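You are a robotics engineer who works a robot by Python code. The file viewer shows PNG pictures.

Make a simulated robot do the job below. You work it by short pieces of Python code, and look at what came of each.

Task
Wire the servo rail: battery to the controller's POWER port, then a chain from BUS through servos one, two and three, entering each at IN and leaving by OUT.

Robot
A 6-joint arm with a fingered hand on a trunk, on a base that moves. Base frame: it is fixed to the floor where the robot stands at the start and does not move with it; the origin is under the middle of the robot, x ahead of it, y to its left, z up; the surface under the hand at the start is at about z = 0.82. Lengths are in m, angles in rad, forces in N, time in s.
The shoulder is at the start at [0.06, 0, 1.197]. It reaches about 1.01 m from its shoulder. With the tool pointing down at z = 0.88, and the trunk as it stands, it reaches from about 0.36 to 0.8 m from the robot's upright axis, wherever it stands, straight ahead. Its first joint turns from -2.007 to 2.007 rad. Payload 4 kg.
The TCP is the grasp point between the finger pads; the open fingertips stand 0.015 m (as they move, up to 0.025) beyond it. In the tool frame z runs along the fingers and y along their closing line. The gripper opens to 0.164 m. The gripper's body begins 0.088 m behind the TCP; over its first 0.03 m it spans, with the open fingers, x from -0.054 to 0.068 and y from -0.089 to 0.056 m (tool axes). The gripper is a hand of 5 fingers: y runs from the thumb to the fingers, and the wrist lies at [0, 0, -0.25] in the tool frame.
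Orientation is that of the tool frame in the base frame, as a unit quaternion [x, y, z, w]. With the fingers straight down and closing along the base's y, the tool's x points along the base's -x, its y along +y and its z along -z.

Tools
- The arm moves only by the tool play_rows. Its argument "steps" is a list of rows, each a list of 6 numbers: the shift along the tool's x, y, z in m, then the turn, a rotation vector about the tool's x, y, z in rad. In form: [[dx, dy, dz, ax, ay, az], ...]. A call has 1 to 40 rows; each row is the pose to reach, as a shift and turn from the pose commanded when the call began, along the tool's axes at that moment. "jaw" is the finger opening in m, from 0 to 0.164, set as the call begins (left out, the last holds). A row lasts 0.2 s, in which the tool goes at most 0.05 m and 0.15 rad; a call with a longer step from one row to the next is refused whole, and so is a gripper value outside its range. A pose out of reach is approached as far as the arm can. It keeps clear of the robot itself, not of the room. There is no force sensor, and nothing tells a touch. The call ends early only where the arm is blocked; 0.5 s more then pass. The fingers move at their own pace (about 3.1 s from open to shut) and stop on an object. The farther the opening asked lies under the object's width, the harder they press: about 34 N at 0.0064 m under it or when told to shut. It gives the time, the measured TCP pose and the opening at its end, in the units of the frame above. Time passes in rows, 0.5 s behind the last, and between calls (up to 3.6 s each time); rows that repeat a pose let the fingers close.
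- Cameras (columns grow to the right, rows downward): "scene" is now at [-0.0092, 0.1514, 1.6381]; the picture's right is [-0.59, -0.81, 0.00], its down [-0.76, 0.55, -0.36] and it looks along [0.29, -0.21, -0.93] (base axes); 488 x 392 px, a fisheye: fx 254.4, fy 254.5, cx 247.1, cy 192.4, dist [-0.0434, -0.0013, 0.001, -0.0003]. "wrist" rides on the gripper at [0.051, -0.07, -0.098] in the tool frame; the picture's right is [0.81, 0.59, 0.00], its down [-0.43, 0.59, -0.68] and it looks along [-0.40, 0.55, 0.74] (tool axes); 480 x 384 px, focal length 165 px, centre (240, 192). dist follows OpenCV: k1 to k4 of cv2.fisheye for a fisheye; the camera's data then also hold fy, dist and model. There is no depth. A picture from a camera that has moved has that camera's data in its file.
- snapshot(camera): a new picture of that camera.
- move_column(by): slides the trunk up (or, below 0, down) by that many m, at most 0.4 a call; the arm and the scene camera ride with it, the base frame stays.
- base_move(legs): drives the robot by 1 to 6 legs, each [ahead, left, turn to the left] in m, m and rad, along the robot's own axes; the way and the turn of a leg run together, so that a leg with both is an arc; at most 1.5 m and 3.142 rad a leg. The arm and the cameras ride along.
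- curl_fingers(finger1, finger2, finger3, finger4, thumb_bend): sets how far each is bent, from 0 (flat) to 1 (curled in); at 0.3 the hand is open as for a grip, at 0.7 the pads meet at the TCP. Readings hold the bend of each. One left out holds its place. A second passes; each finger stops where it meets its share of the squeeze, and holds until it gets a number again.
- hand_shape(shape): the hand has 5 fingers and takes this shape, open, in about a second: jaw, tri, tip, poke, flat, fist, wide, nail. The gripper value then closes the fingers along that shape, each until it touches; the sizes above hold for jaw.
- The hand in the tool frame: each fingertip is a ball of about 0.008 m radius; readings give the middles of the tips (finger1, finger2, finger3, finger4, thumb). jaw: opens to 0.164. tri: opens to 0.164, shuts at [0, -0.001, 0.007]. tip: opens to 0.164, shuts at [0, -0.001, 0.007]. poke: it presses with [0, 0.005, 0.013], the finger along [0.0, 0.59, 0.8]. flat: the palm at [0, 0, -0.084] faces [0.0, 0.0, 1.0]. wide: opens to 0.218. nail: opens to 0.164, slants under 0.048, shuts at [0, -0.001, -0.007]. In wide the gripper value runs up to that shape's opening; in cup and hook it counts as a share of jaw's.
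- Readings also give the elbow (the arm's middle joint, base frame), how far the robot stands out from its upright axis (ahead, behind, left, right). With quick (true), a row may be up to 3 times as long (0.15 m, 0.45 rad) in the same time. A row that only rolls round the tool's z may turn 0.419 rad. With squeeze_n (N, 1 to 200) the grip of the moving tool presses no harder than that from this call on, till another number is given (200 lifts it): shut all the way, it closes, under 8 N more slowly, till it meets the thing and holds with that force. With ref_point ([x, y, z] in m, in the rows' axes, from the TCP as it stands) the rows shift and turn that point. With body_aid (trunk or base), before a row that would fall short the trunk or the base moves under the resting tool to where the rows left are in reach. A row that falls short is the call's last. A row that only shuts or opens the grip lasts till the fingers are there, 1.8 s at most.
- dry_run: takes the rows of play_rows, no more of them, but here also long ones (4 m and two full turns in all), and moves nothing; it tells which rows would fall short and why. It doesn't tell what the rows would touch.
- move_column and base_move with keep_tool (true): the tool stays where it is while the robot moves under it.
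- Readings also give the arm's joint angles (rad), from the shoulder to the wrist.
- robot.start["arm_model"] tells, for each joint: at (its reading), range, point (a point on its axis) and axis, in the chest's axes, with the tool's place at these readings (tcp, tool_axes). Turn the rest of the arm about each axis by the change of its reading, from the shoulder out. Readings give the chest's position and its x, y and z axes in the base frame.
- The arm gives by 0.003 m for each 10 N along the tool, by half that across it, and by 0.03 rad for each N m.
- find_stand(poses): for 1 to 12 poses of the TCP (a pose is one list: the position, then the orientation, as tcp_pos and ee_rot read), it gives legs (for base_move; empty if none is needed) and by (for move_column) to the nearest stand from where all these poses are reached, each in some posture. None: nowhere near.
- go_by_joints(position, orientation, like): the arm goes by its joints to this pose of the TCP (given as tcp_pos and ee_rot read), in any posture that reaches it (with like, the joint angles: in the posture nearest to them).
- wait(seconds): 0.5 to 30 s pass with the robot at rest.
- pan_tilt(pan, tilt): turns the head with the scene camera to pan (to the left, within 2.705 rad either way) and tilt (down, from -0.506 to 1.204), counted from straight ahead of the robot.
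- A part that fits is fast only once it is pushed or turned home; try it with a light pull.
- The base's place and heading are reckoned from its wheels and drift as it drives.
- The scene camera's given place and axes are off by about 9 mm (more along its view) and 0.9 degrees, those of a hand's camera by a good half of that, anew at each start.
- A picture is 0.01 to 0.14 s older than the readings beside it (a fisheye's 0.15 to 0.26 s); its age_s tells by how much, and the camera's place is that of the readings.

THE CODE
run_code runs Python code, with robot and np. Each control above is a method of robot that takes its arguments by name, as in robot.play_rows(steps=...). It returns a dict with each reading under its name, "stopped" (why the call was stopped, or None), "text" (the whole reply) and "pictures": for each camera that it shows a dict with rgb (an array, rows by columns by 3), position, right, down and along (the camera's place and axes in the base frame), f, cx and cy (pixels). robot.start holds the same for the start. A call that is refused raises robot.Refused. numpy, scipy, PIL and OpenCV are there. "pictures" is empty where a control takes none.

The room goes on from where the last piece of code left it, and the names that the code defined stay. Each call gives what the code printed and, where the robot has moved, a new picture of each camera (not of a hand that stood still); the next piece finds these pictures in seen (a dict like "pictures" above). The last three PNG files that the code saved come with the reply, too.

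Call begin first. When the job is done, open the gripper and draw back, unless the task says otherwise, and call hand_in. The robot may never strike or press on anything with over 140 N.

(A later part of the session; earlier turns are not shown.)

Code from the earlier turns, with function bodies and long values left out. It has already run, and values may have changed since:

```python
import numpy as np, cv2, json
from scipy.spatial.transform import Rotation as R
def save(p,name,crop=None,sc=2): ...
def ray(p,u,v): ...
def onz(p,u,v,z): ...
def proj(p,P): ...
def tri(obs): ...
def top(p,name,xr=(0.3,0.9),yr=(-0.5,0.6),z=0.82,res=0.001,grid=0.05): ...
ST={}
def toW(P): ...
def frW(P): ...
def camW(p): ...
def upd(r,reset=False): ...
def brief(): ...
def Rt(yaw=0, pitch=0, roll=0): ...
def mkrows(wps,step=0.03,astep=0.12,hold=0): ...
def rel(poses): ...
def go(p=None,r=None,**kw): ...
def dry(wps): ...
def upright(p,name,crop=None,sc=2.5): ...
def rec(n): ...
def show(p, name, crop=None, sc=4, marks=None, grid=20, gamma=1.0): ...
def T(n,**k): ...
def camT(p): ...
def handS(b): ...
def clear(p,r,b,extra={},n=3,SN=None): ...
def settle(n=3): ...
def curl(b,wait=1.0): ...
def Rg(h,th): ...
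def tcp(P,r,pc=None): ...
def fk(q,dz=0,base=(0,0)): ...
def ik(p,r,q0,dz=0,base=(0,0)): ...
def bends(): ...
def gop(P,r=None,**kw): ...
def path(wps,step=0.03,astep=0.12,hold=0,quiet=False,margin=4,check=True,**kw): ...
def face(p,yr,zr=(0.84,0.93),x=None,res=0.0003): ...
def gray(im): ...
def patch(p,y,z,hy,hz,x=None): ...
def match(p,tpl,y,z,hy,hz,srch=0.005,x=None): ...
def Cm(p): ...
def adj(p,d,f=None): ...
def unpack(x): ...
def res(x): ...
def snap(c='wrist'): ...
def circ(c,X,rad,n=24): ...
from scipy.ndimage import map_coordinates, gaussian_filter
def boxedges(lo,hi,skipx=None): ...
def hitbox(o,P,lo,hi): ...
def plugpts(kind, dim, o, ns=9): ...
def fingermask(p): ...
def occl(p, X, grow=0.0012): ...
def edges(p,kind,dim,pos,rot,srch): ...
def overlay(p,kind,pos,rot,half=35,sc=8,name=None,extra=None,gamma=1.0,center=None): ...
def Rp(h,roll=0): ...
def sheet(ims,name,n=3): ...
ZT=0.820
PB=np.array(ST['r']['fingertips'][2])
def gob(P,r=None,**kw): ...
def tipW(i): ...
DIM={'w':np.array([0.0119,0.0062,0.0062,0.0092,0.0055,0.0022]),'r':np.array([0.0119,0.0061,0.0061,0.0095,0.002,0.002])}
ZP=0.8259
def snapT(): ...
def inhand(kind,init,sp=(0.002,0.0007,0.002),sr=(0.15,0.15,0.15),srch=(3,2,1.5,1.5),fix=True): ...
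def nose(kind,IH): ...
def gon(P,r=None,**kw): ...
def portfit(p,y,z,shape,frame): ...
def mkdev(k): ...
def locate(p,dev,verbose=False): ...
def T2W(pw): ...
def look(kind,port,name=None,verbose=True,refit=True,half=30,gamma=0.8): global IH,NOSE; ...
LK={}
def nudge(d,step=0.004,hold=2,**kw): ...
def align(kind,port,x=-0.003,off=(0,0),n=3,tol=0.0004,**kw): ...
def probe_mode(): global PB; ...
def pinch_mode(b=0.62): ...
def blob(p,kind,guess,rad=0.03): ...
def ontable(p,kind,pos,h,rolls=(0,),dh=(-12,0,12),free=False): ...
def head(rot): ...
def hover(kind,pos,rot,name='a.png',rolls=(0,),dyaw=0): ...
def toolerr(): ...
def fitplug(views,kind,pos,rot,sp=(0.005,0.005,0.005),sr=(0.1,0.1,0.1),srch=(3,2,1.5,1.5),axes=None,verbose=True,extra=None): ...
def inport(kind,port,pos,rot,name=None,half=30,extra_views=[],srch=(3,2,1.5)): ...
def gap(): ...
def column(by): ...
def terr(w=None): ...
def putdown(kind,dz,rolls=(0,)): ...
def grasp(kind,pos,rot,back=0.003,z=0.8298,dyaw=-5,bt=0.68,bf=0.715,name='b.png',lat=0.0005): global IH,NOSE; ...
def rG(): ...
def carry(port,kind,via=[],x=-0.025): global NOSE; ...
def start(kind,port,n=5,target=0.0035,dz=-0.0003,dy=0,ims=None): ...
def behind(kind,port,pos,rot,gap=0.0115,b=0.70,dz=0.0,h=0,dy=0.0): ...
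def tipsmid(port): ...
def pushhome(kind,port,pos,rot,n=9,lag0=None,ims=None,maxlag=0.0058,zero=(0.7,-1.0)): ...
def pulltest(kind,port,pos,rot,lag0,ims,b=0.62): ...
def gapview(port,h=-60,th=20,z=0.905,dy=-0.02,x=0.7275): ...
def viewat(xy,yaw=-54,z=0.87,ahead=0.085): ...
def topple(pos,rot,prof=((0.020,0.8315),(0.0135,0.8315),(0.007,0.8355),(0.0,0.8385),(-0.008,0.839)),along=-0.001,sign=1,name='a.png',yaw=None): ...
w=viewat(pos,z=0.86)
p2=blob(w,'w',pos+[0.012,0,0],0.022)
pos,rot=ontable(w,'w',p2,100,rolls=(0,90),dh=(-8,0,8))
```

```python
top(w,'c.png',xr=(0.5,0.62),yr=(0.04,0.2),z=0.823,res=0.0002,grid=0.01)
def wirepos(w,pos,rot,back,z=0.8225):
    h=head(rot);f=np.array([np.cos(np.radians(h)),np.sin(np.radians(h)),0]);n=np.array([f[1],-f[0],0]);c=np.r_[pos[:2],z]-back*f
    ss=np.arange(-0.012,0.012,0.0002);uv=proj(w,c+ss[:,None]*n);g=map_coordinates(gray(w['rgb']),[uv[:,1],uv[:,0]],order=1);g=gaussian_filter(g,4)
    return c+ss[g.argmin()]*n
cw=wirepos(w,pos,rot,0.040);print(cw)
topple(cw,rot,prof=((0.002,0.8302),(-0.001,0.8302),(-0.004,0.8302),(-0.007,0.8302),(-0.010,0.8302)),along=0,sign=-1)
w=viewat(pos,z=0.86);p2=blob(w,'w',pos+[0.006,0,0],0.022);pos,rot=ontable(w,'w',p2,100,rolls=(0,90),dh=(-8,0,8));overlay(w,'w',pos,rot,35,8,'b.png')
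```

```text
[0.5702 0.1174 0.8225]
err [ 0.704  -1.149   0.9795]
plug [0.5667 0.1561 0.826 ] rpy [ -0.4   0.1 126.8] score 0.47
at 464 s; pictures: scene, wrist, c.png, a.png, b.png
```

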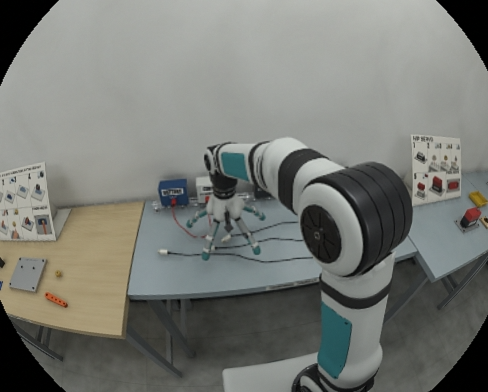

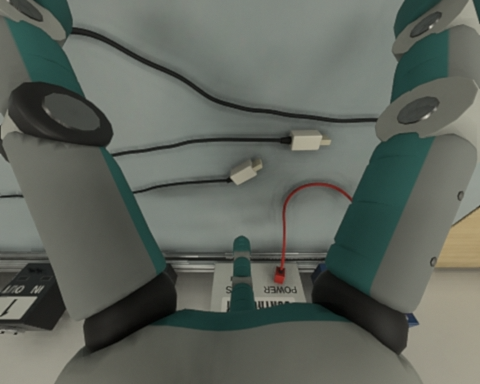

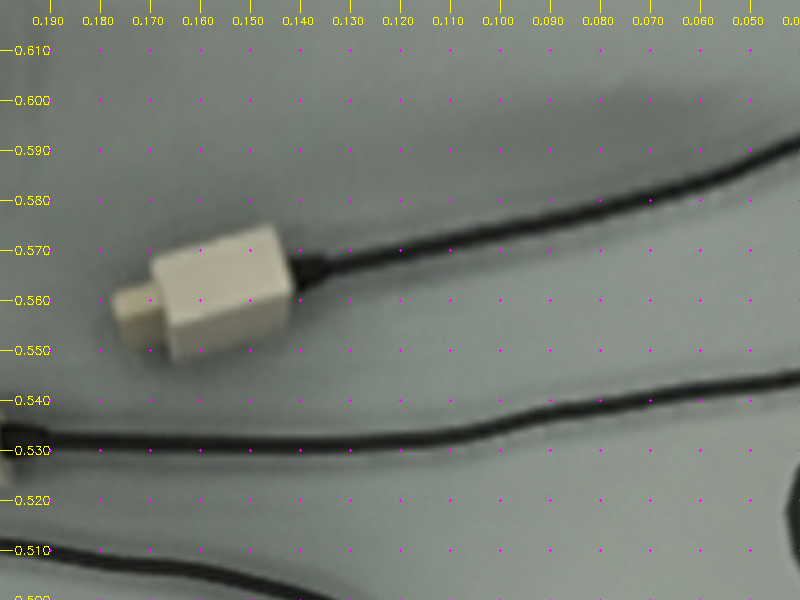

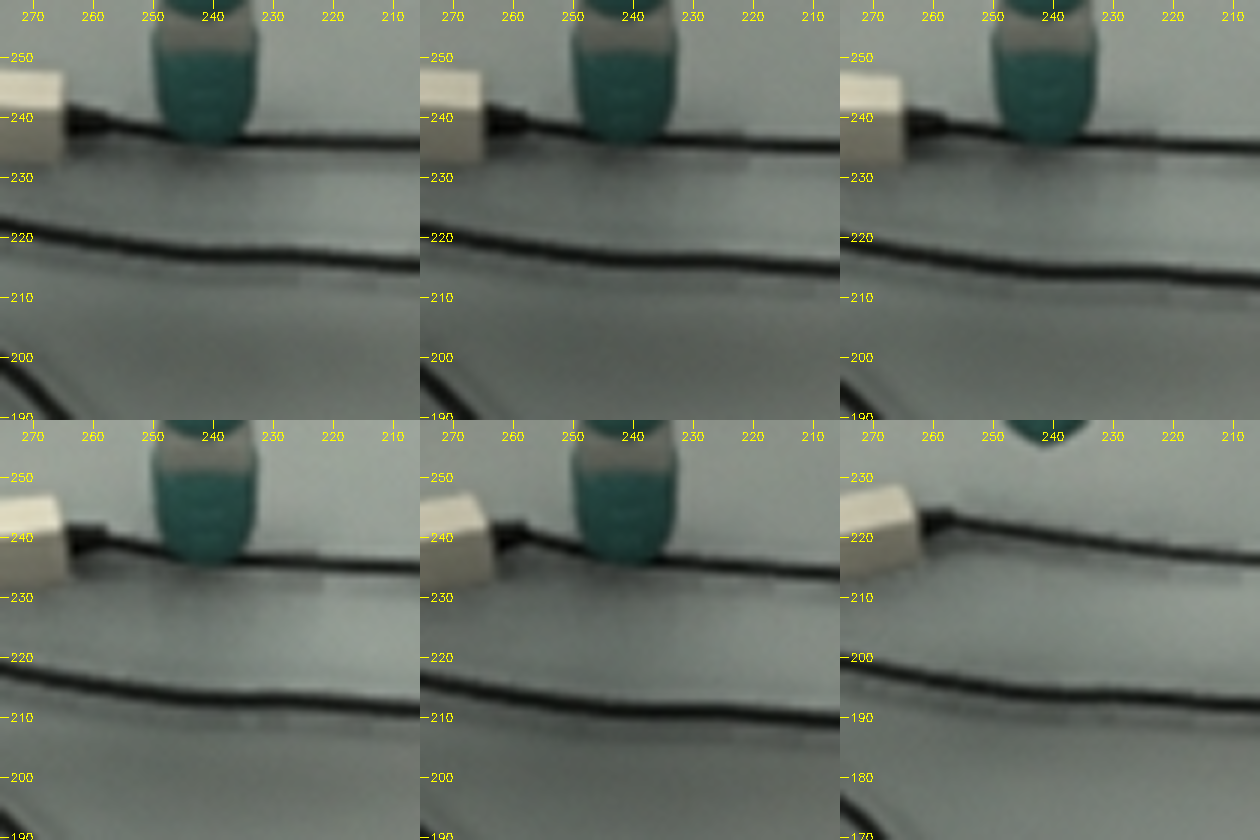

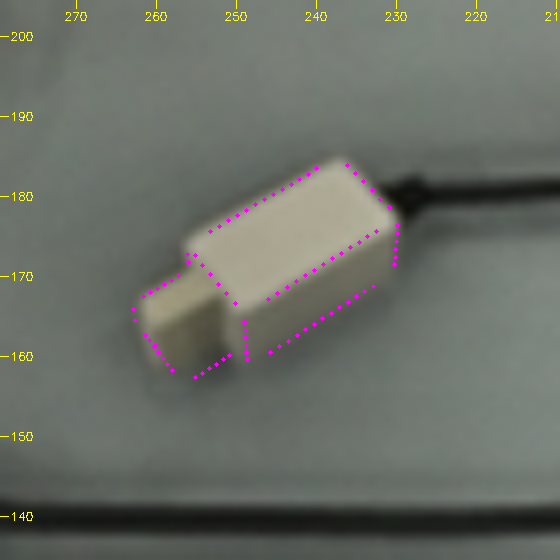

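```python
pos,rot=ontable(w,'w',pos,127,rolls=(90,),dh=(-4,0,4))
gob([0.64,0.16,0.89],quiet=True)
pinch_mode()
h=head(rot);f=np.array([np.cos(np.radians(h)),np.sin(np.radians(h)),0]);l=np.array([-f[1],f[0],0])
gop(np.r_[pos[:2],0.87],Rg(h-3,8),quiet=True)
gop(np.r_[pos[:2],0.845]-0.008*f+0.008*l,hold=2,quiet=True)
w=snap();pos,rot=ontable(w,'w',pos,h,rolls=(90,),dh=(0,));ims=[overlay(w,'w',pos,rot,35,8)]
P=np.r_[pos[:2],0.8305]-0.001*f+0.003*l
gop(P+[0,0,0.006],hold=2,quiet=True,margin=0);e=terr();print(e)
curl([None,None,0.63,None,0.65],0)
gop(P-e,hold=2,quiet=True,margin=-2,step=0.003)
def st(tag):
    w=snap();ims.append(show(w,None,(205,145,275,215),8,grid=10));print(tag,gap(),(tipW(2)-np.r_[pos[:2],ZT])@np.array([f,l,[0,0,1]]).T*1000,(tipW(4)-np.r_[pos[:2],ZT])@np.array([f,l,[0,0,1]]).T*1000,ST['r']['bend']);return w
st('down');curl([None,None,0.65,None,None],0);st('f3')
curl([None,None,None,None,0.70],0);st('t.70')
curl([None,None,None,None,0.73],0);st('t.73')
sheet(ims,'a.png',3)
```

```text
plug [0.5666 0.1563 0.8261] rpy [ 89.3  -0.5 123.9] score 0.56
plug [0.5661 0.1577 0.8267] rpy [ 90.2  -0.4 123.5] score 0.68
[ 0.0023 -0.0009  0.0017]
down 38.5 [ -4.3047 -16.458    9.0971] [-1.5565 21.9002  9.4398] [0.09, 0.01, 0.63, 1.0, 0.65]
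f3 35.3 [ -3.9506 -13.3538   8.9169] [-1.4942 21.8219  9.3398] [0.09, 0.01, 0.65, 1.0, 0.65]
t.70 25.5 [-3.5315 -8.6592  9.2511] [-0.0818 16.445  12.5095] [0.09, 0.01, 0.67, 1.0, 0.66]
t.73 25.2 [ -3.721  -21.222   10.6478] [ 3.0535  2.3525 16.4863] [0.09, 0.01, 0.61, 1.0, 0.7]
at 478 s; pictures: scene, wrist, a.png
```

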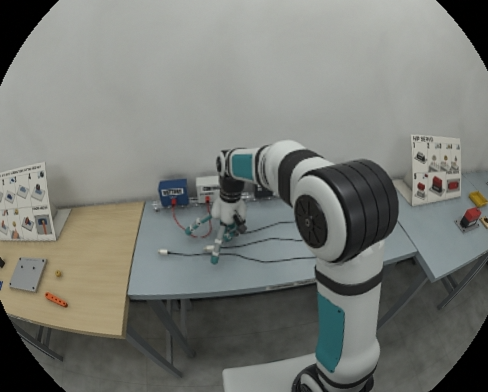

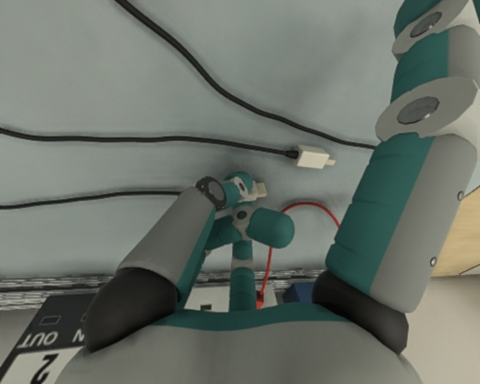

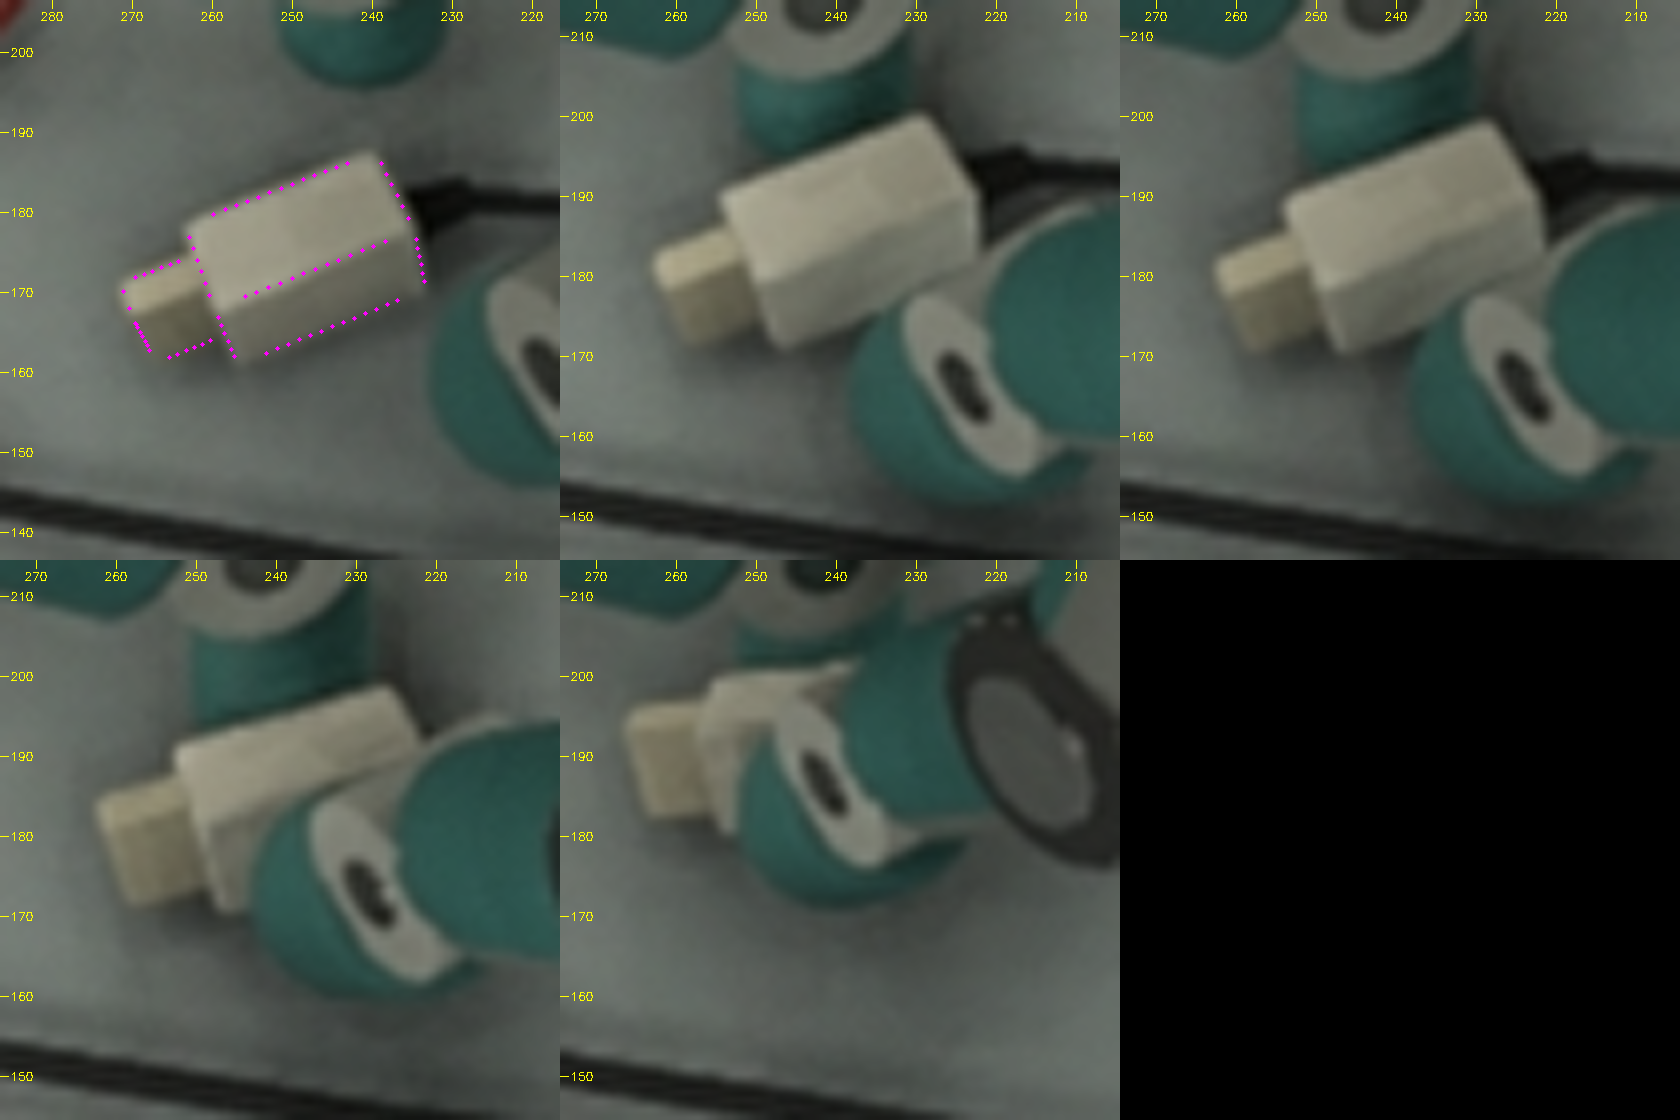

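```python
def rollfit(w,guess_pos,h,rolls):
    best=None
    for ro in rolls:
      for dh in (-15,0):
        a,b,inf=fitplug([w],'w',guess_pos,Rp(h+dh,ro),sp=(0.004,0.004,0.002),sr=(0.2,0.2,0.2),srch=(4,3,2,1.5),verbose=False)
        E=edges(w,'w',DIM['w'],a,b,1.2);sc_=(E['w']*np.exp(-0.5*(((proj(w,b.apply(E['P'])+a)-E['q'])*E['n']).sum(1)/0.5)**2)).sum()
        if best is None or sc_>best[0]: best=(sc_,a,b)
    print('  roll fit',best[1],best[2].as_euler('xyz',degrees=True).round(1),round(best[0],1));return best[1],best[2]
ims=[]
w=st('now');mid=(tipW(2)+tipW(4))/2;a,b=rollfit(w,np.r_[mid[:2],0.828],h,(110,125));ims.append(overlay(w,'w',a,b,35,8))
curl([None,None,None,None,0.77],0);w=st('t.77');mid=(tipW(2)+tipW(4))/2;a,b=rollfit(w,np.r_[mid[:2],0.829],h,(125,140,155));ims.append(overlay(w,'w',a,b,35,8))
sheet(ims,'a.png',2)
```

```text
now 25.2 [ -3.721  -21.222   10.6478] [ 3.0535  2.3525 16.4863] [0.09, 0.01, 0.61, 1.0, 0.7]
  roll fit [0.5706 0.1614 0.8311] [115.1   4.2 102.6] 38.5
t.77 27.4 [ -4.8809 -13.9793   8.2538] [ 0.9127  7.1941 24.6736] [0.09, 0.01, 0.63, 1.0, 0.65]
  roll fit [0.5653 0.1558 0.8298] [162.4 -22.3 123.4] 24.3
at 480 s; pictures: scene, wrist, a.png
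```

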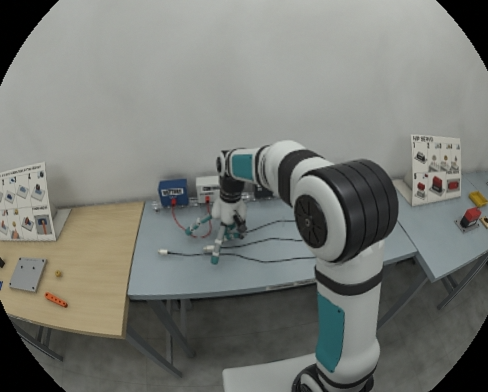

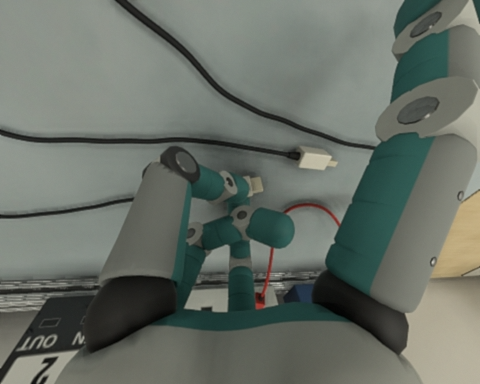

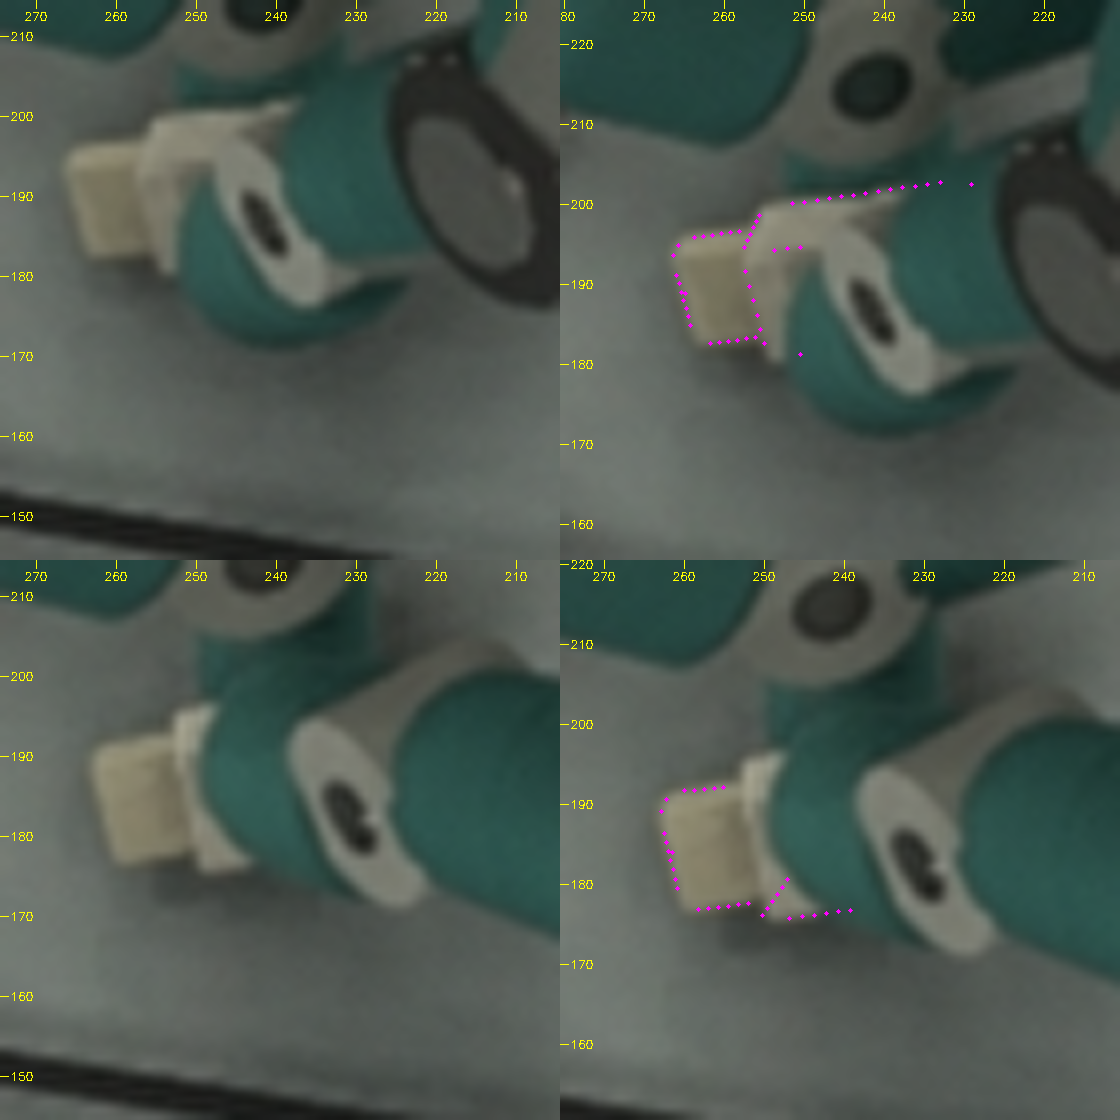

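```python
ims=[]
curl([None,None,0.56,None,None],0);st('f.56')
curl([None,None,None,None,0.80],0);st('t.80')
nudge([0,0,0.015],margin=-5);st('up')
curl([None,None,0.62,None,0.62],0.5)
nudge(-0.01*f+[0,0,0.005],hold=2);w=st('view')
pos,rot=ontable(w,'w',blob(w,'w',pos,0.025),110,rolls=(0,90),dh=(-16,-8,0,8,16));ims.append(overlay(w,'w',pos,rot,35,8))
sheet(ims,'a.png',3)
```

```text
f.56 51.9 [ -7.1287 -32.35     9.0817] [-2.2973 10.6    37.7368] [0.09, 0.01, 0.55, 1.0, 0.6]
t.80 35.8 [ -2.0705 -36.7976   9.3295] [ 5.1731 -4.6945 23.4452] [0.09, 0.01, 0.54, 1.0, 0.81]
up 32.1 [ -9.3351 -30.41    22.9496] [ 5.4996 -6.2517 37.9033] [0.09, 0.01, 0.56, 1.0, 0.8]
view 45.9 [-15.183  -19.5891  29.3399] [-12.0337  26.1935  28.84  ] [0.09, 0.01, 0.62, 1.0, 0.62]
plug [0.5598 0.1537 0.8261] rpy [ 90.2  -0.4 110.1] score 0.58
at 487 s; pictures: scene, wrist, a.png
```

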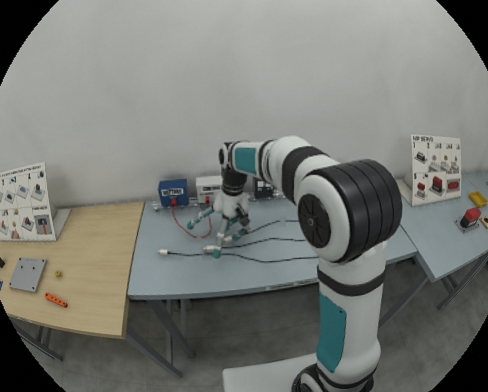

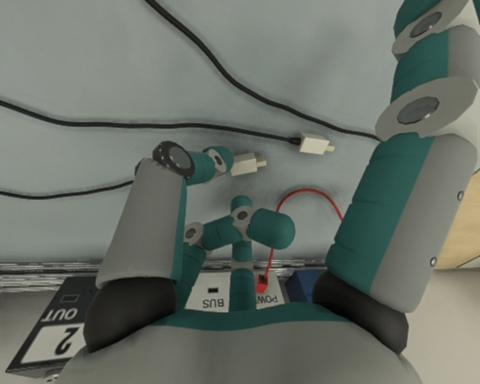

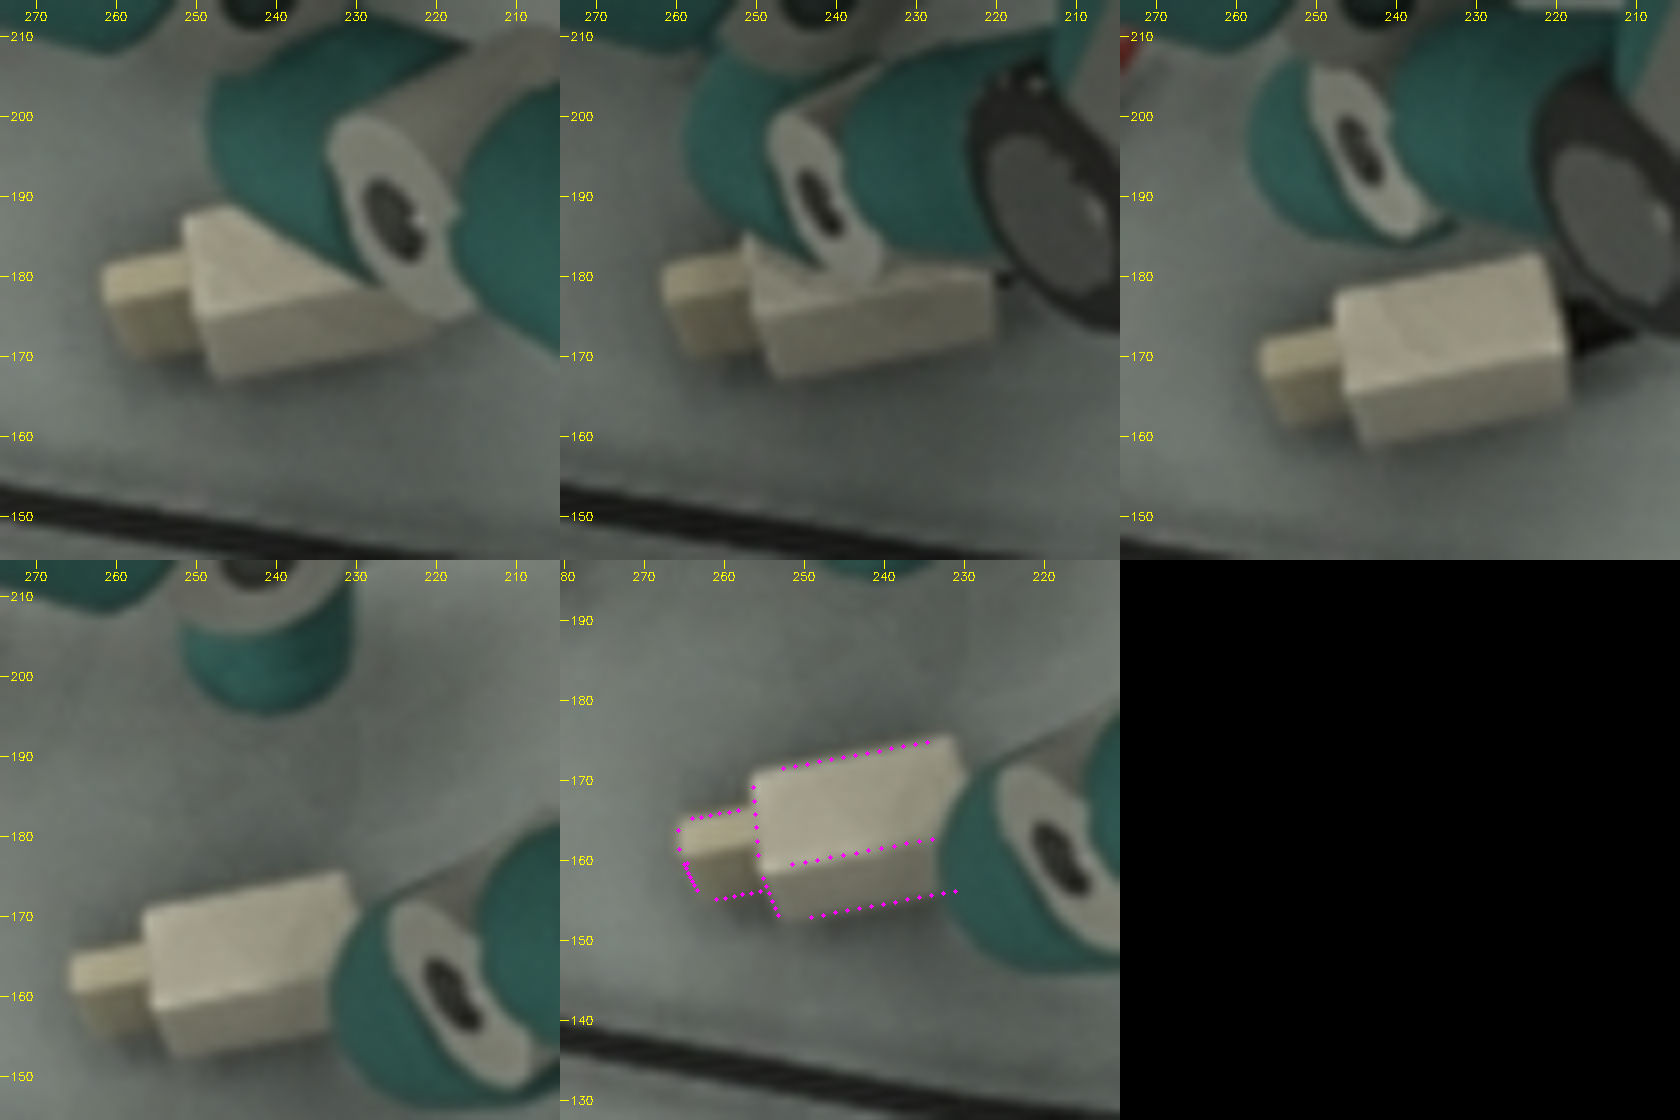

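```python
nudge([0,0,0.03],step=0.01);probe_mode()
def roller(pos,rot,prof,sign=1,name='a.png',along=0.0,yawoff=0,step=0.0012):
    h=head(rot);f=np.array([np.cos(np.radians(h)),np.sin(np.radians(h)),0]);n=np.array([f[1],-f[0],0])*sign
    r=Rt(((-54+h-180+yawoff)+260)%360-260,0);c=np.r_[pos[:2],ZT]+along*f;P=lambda u,z:c+(0.006+u/1000)*n+[0,0,z/1000]
    gob(P(prof[0][0],50),r,quiet=True);gob(P(prof[0][0],30),r,hold=2,quiet=True,margin=0,step=0.008)
    w=snap();pos2,rot2=ontable(w,'w',pos,h,rolls=(90,),dh=(0,));c=np.r_[pos2[:2],ZT]+along*f
    gob(P(prof[0][0],25),r,hold=2,quiet=True,margin=0,step=0.004)
    w=snap();tp_,tr=T2W(w);e=(tipW(2)+tp_+tr.apply(PB))/2-P(prof[0][0],25);print('err',e*1000);ims=[]
    for u,z in prof:
        gob(P(u,z)-e,r,step=step,quiet=True,margin=-2,check=False);w=snap();tp_,tr=T2W(w);t=(tipW(2)+tp_+tr.apply(ST['r']['fingertips'][2]))/2-c
        print(u,z,'->',round(t@n*1000-6,1),round(t[2]*1000,1));ims.append(show(w,None,(216,205,266,255),8,grid=10))
    gob(P(prof[-1][0],35),r,quiet=True,margin=-2,step=0.006);w=snap();ims.append(show(w,None,(216,190,266,240),8,grid=10));sheet(ims,name,4)
    return w
w=roller(pos,rot,prof=((-4.5,20.5),(-4.5,19.3),(-2,19.6),(0.5,19.8),(3,19.8),(5.5,19.3),(8,18.5),(10.5,17.4),(13,16.2),(15,15)))
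```

```text
plug [0.5596 0.1535 0.8261] rpy [ 90.2   0.3 110.6] score 0.67
err [-0.2348 -1.9339  0.8351]
-4.5 20.5 -> -4.4 21.6
-4.5 19.3 -> -5.0 19.9
-2 19.6 -> -3.6 20.2
0.5 19.8 -> -2.2 21.4
3 19.8 -> 2.8 20.5
5.5 19.3 -> 6.4 18.8
8 18.5 -> 8.1 19.0
10.5 17.4 -> 10.9 17.8
13 16.2 -> 14.0 16.8
15 15 -> 15.1 16.9
at 511 s; pictures: scene, wrist, a.png
```

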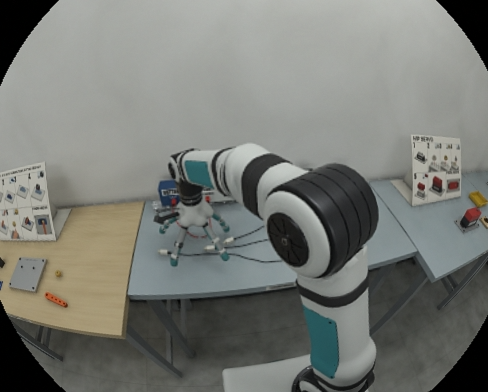

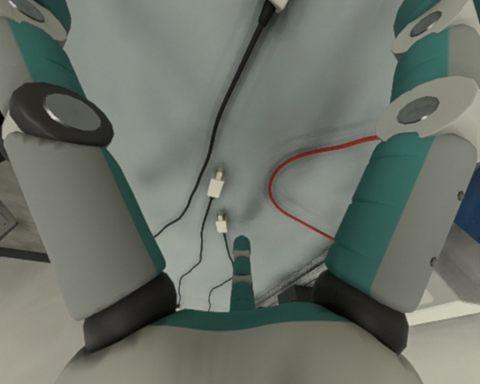

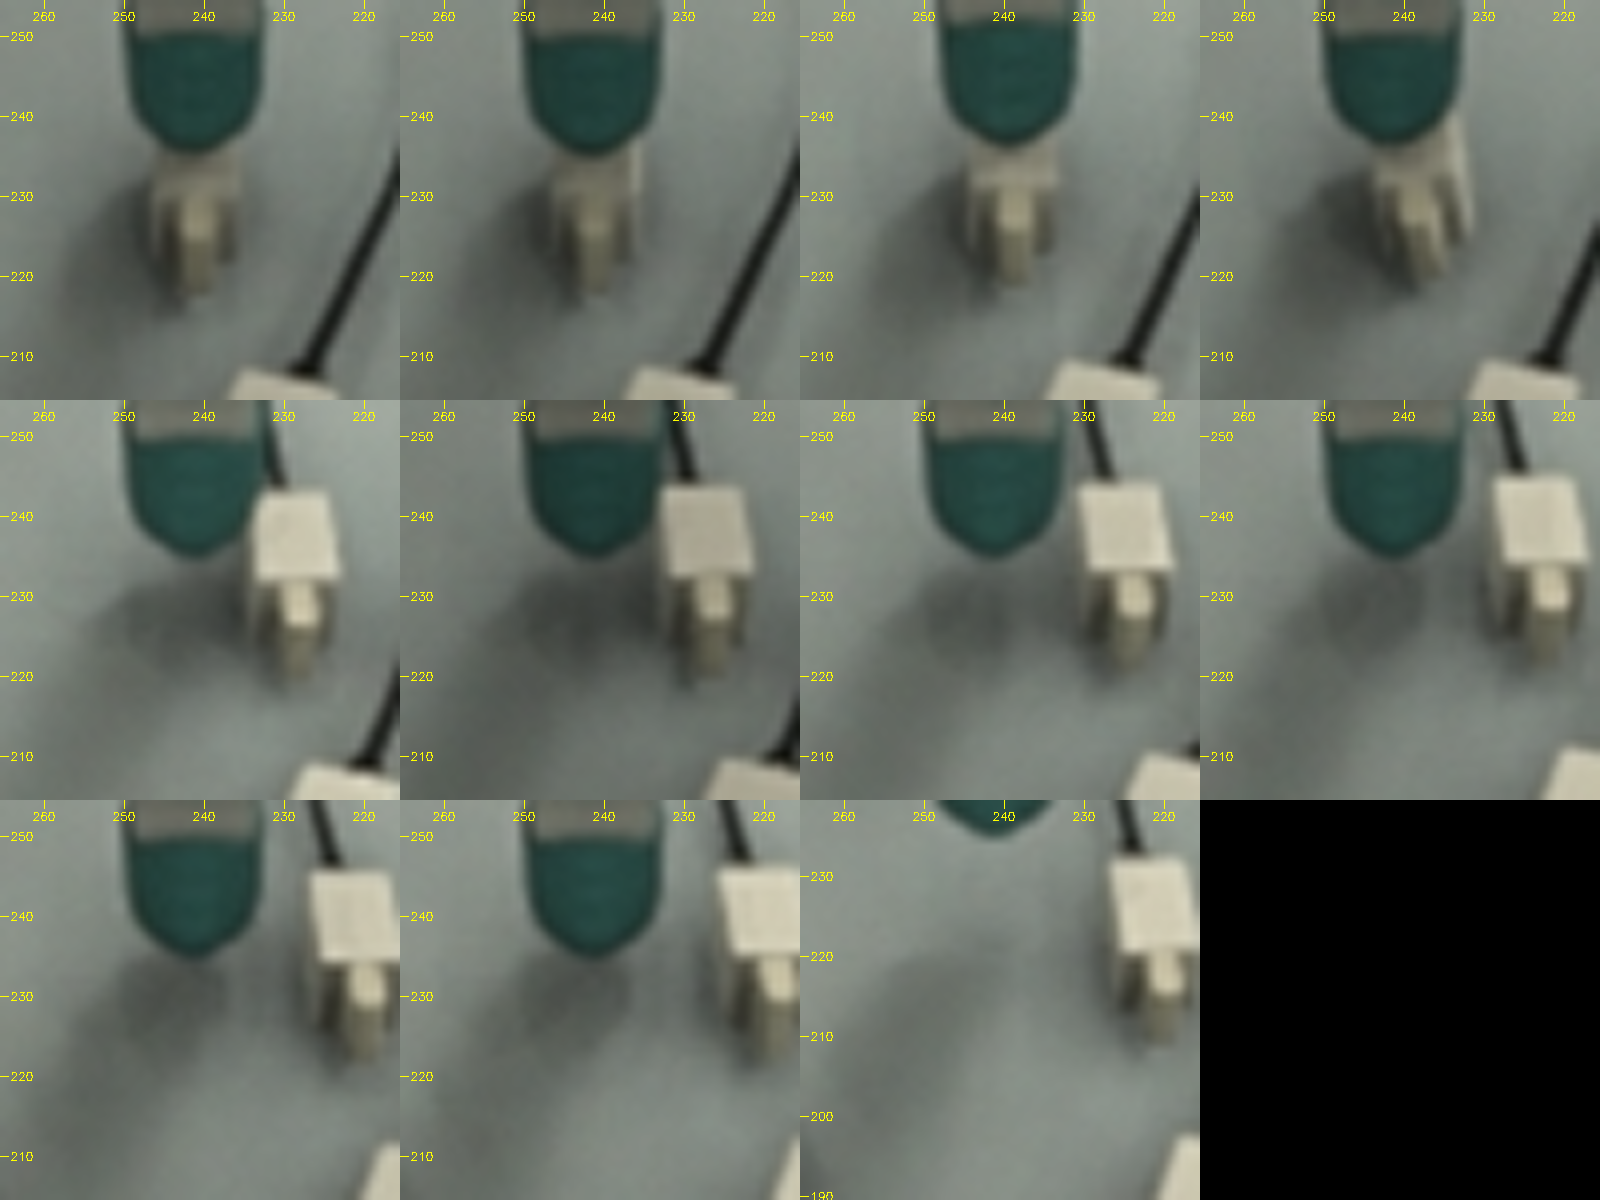

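```python
gob(tipW(2)+[0,0,0.03],quiet=True)
gop([0.56,0.15,0.90],Rg(110,20),quiet=True)
pinch_mode()
def spot(kind,pos,h,th=20,rolls=(0,90),dh=(-10,0,10),name=None,z=0.85,rad=0.02):
    f=np.array([np.cos(np.radians(h)),np.sin(np.radians(h)),0]);l=np.array([-f[1],f[0],0])
    gop(np.r_[pos[:2],z]-0.018*f+0.008*l,Rg(h,th),hold=3,quiet=True);w=snap()
    pos,rot=ontable(w,kind,blob(w,kind,pos,rad),h,rolls=rolls,dh=dh);LK['im']=overlay(w,kind,pos,rot,35,8,name);return pos,rot
pos,rot=spot('w',np.array([0.555,0.152,ZP]),110,name='b.png')
def vroll(pos,rot,th=20,phis=(0,10,20,30,40,50,60,66),over=0.004,press=0.0,name='a.png',sign=1,a0=-25,along=0.0):
    h=head(rot);f=np.array([np.cos(np.radians(h)),np.sin(np.radians(h)),0]);n=sign*np.array([f[1],-f[0],0]);ez=np.array([0,0,1.])
    curl([None,None,0.695,None,0.695],0.5);t=np.array(ST['r']['fingertips']);M=(t[2]+t[4])/2;print('gap',gap())
    piv=np.r_[pos[:2],ZT]+0.006*n+along*f;Rf=lambda a:R.from_rotvec(f*np.radians(sign*a))
    def pose(ph,d=np.zeros(3)):
        r=Rf(ph+a0)*Rg(h,th);return tcp(piv+Rf(ph).apply(-0.012*n+(0.0168-press)*ez)+over*min(1,ph/50)*n+d,r,M),r
    go(*pose(0,0.02*ez-0.003*n),quiet=True);go(*pose(0,0.005*ez-0.002*n),hold=2,quiet=True,step=0.005);e=terr();print('err',e*1000);ims=[]
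    for ph in phis:
        go(*pose(ph,-e),step=0.002,astep=0.05,quiet=True,margin=-1);w=snap();ims.append(show(w,None,(212,145,272,205),6,grid=10))
        print(ph,*[(np.array([n,ez])@(tipW(i)-piv)*1000).round(1) for i in (2,4)])
    go(ST['cp']+0.012*ez+0.003*n,step=0.003,quiet=True,margin=-1);ims.append(show(snap(),None,(212,135,272,195),6,grid=10))
    go(ST['cp']+0.015*ez,quiet=True);sheet(ims,name,5);return n
n=vroll(pos,rot)
curl([None,None,0.62,None,0.62],0)
pos,rot=spot('w',pos+0.012*n,head(rot),name='c.png',rad=0.025)
```

```text
plug [0.5541 0.1501 0.8261] rpy [ 90.   -0.5 111. ] score 0.58
gap 18.3
err [ 0.4005 -1.4054  1.3575]
0 [-3.7 25.6] [-20.5  17.2]
10 [ 5.  18.8] [-17.3  15.3]
20 [ 6.2 20.2] [-12.5  19. ]
30 [12.4 17.8] [-6.1 21.4]
Traceback (most recent call last):
  File "code84", line 22, in <module>
    n=vroll(pos,rot)
  File "code84", line 18, in vroll
    go(*pose(ph,-e),step=0.002,astep=0.05,quiet=True,margin=-1);w=snap();ims.append(show(w,None,(212,145,272,205),6,grid=10))
    ~~^^^^^^^^^^^^^^^^^^^^^^^^^^^^^^^^^^^^^^^^^^^^^^^^^^^^^^^^^
  File "code4", line 48, in go
    return path([(ST['cp'] if p is None else p,ST['cR'] if r is None else r)],**kw)
  File "code23", line 9, in path
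    if 'every row is in reach' not in t: raise RuntimeError(t)
                                         ^^^^^^^^^^^^^^^^^^^^^
RuntimeError: would fall short: row 2 (row 2: joint 5 at its end (1 is at the shoulder); short by 0.003 m and 0.052 rad; the last pose is in reach with the trunk moved by 0.05 m; with body_aid the robot looks for a place from which the rows are in reach)
fingertips at the last pose, as now bent (base frame): [[0.532, 0.225, 0.903], [0.634, 0.309, 0.87], [0.634, 0.198, 0.836], [0.635, 0.206, 0.895], [0.62, 0.188, 0.842]]
at 530 s; pictures: scene, wrist, b.png
```

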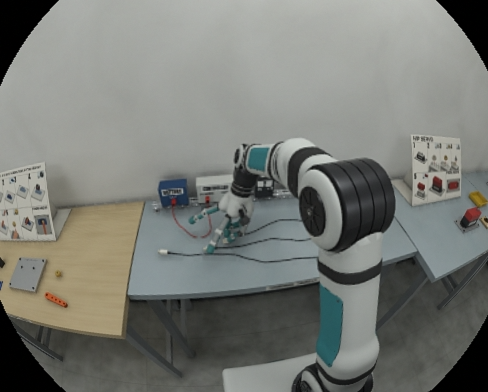

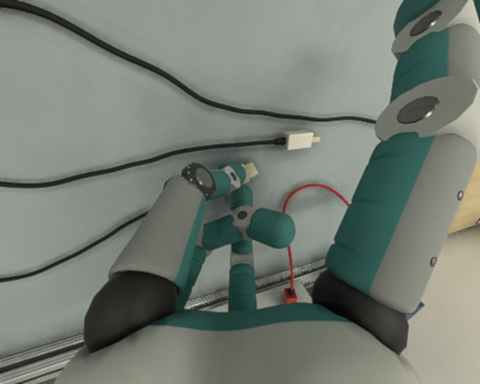

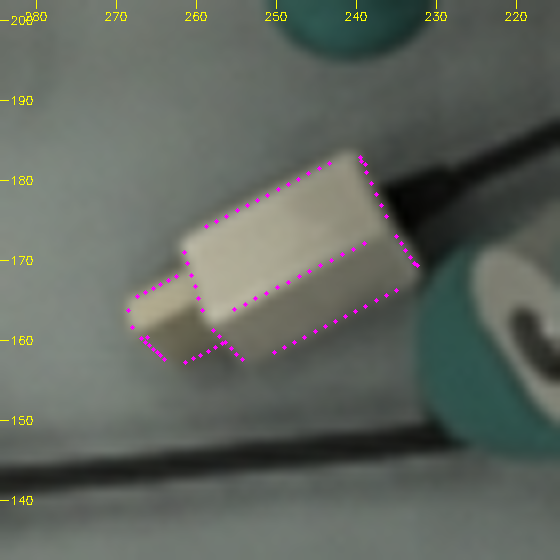

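```python
import inspect
brief()
p=snap('wrist'); save(p,'w.png') if False else None
from PIL import Image
Image.fromarray(p['rgb']).resize((960,768),Image.LANCZOS).save('w.png')
q=snap('scene'); Image.fromarray(q['rgb']).resize((976,784),Image.LANCZOS).save('s.png')
```

```text
t 529.7 p [0.5618 0.1545 0.847 ] err [ 0.0015 -0.0005  0.0011] rerr [0.0034 0.0023 0.0007] w 0.099 stop None J [-0.143, 0.408, 0.0, 1.632, 0.339, 1.281, -0.648]
at 530 s; pictures: w.png, s.png
```

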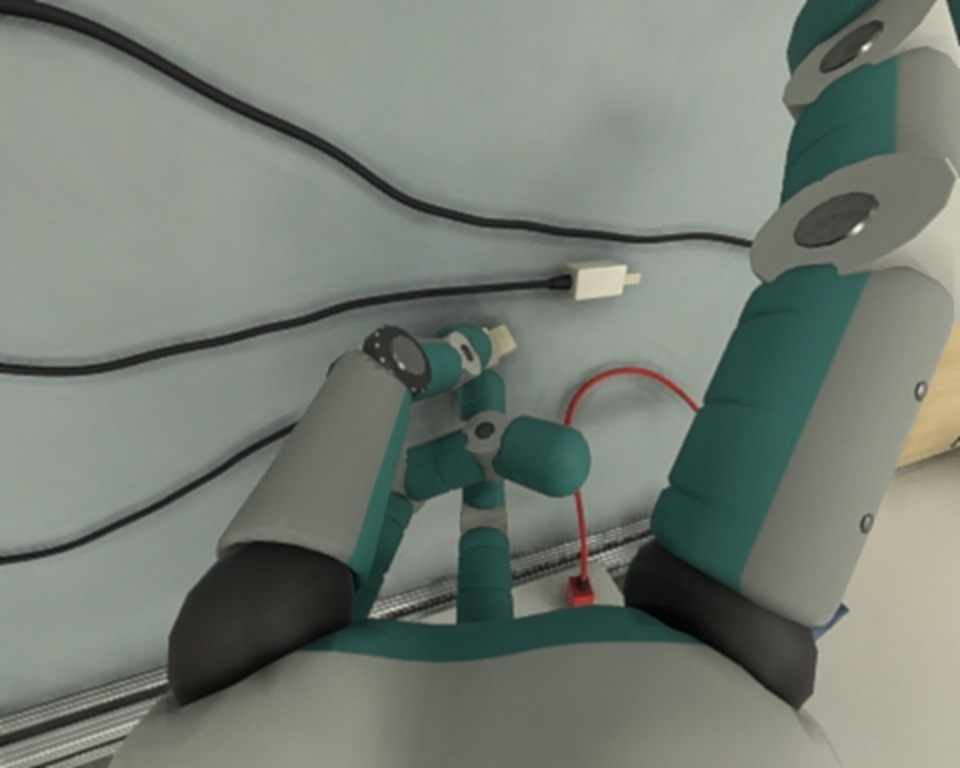

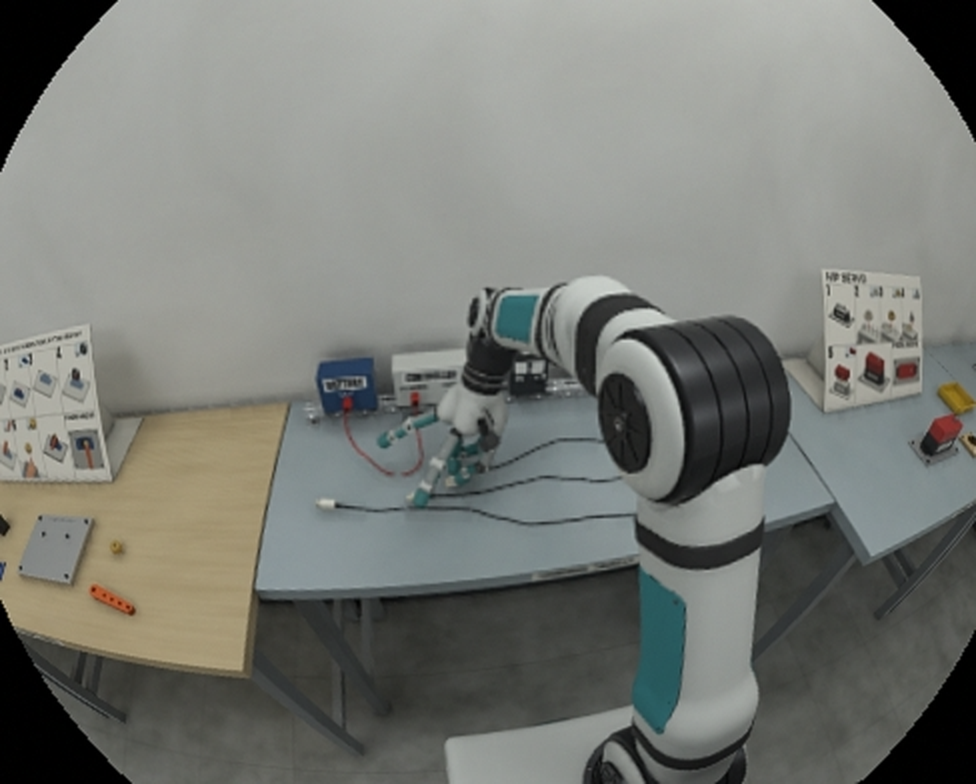

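```python
w=snap()
im=show(w,None,(225,150,270,195),16,grid=10)
sheet([im],'a.png',1)
print(tipW(2),tipW(4),gap())
```

```text
[0.5712 0.157  0.8378] [0.5534 0.1515 0.8414] 18.9
at 530 s; pictures: a.png
```

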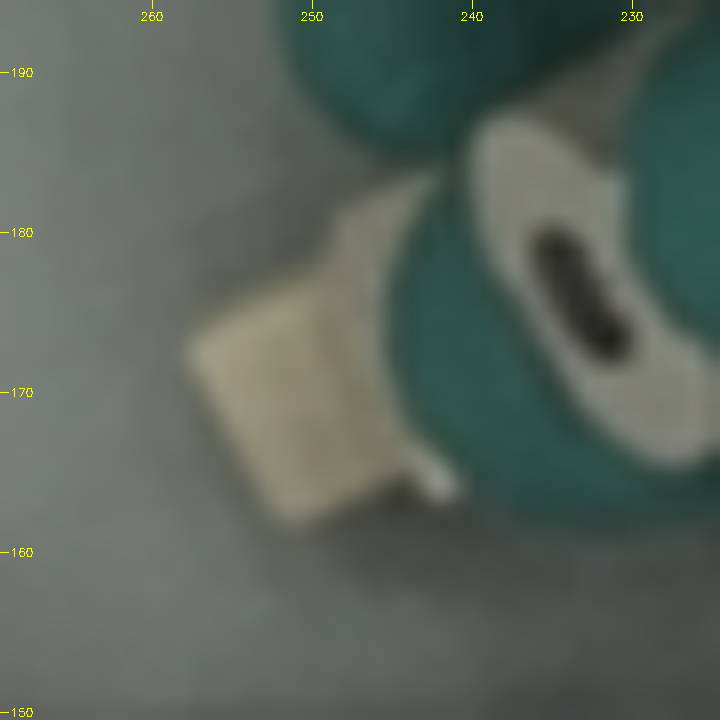

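```python
h=head(rot);f=np.array([np.cos(np.radians(h)),np.sin(np.radians(h)),0]);n=np.array([f[1],-f[0],0]);ez=np.array([0,0,1.])
piv=np.r_[pos[:2],ZT]+0.006*n
ims=[]
g=piv+0.0085*ez+0.002*n
a,b=rollfit(w,g,h,(-60,-30,0,30,60));ims.append(overlay(w,'w',a,b,25,10))
for k in range(3):
    go(ST['cp']+0.002*n-0.0004*ez,step=0.002,quiet=True,margin=-1);w=snap()
    print(*[(np.array([n,ez])@(tipW(i)-piv)*1000).round(1) for i in (2,4)])
    ims.append(show(w,None,(220,150,270,200),10,grid=10))
sheet(ims,'a.png',2)
```

```text
roll fit [0.5574 0.1513 0.8293] [-37.6  -7.3 113.7] 28.2
[12.3 17.7] [-6.6 21.8]
[14.1 17. ] [-6.2 17.6]
[18.4 18.4] [-2.2 17.6]
at 532 s; pictures: scene, wrist, a.png
```

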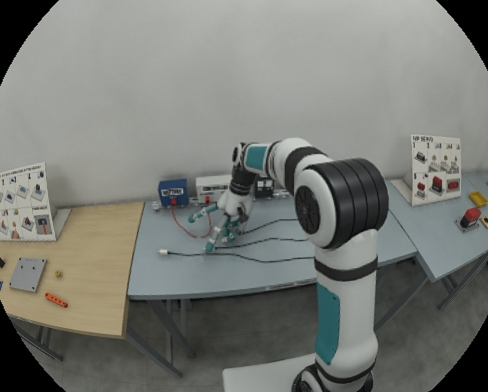

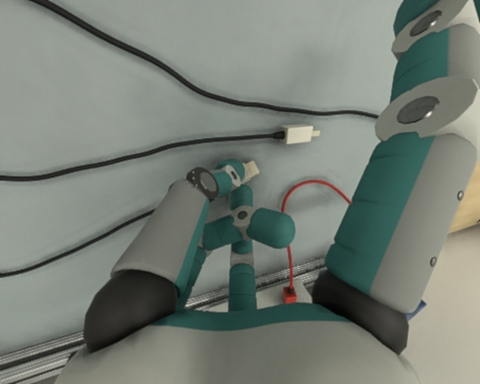

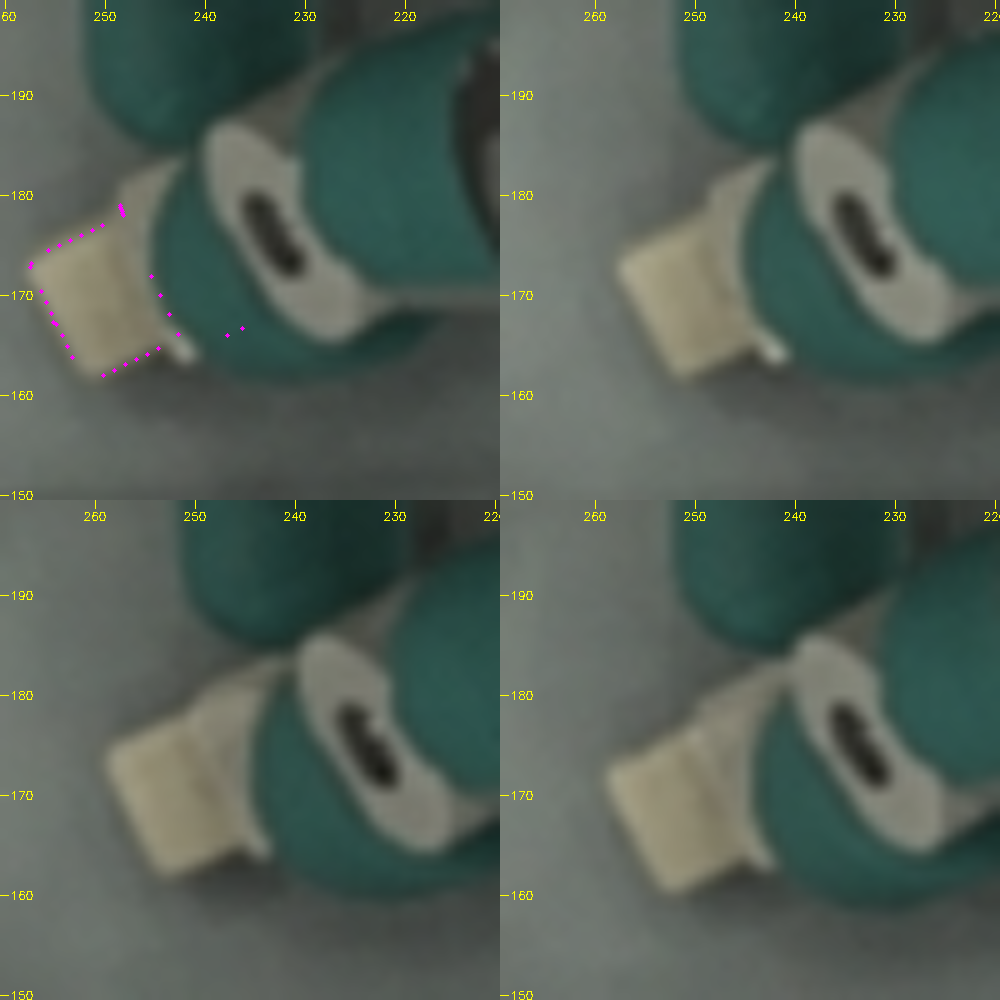

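```python
go(ST['cp']+0.002*n,step=0.002,quiet=True,margin=-1);w=snap();ims=[show(w,None,(220,150,270,200),10,grid=10)]
go(ST['cp']+0.008*ez+0.002*n,step=0.002,quiet=True,margin=-1);w=snap();ims.append(show(w,None,(220,145,270,195),10,grid=10))
go(ST['cp']+0.02*ez,quiet=True,margin=-1)
curl([None,None,.62,None,.62],0)
pos,rot=spot('w',piv+0.008*n,h,name='b.png')
sheet(ims,'a.png',2)
```

```text
plug [0.5643 0.1587 0.8262] rpy [ 90.1  -0.5 103.8] score 0.54
at 537 s; pictures: scene, wrist, b.png, a.png
```

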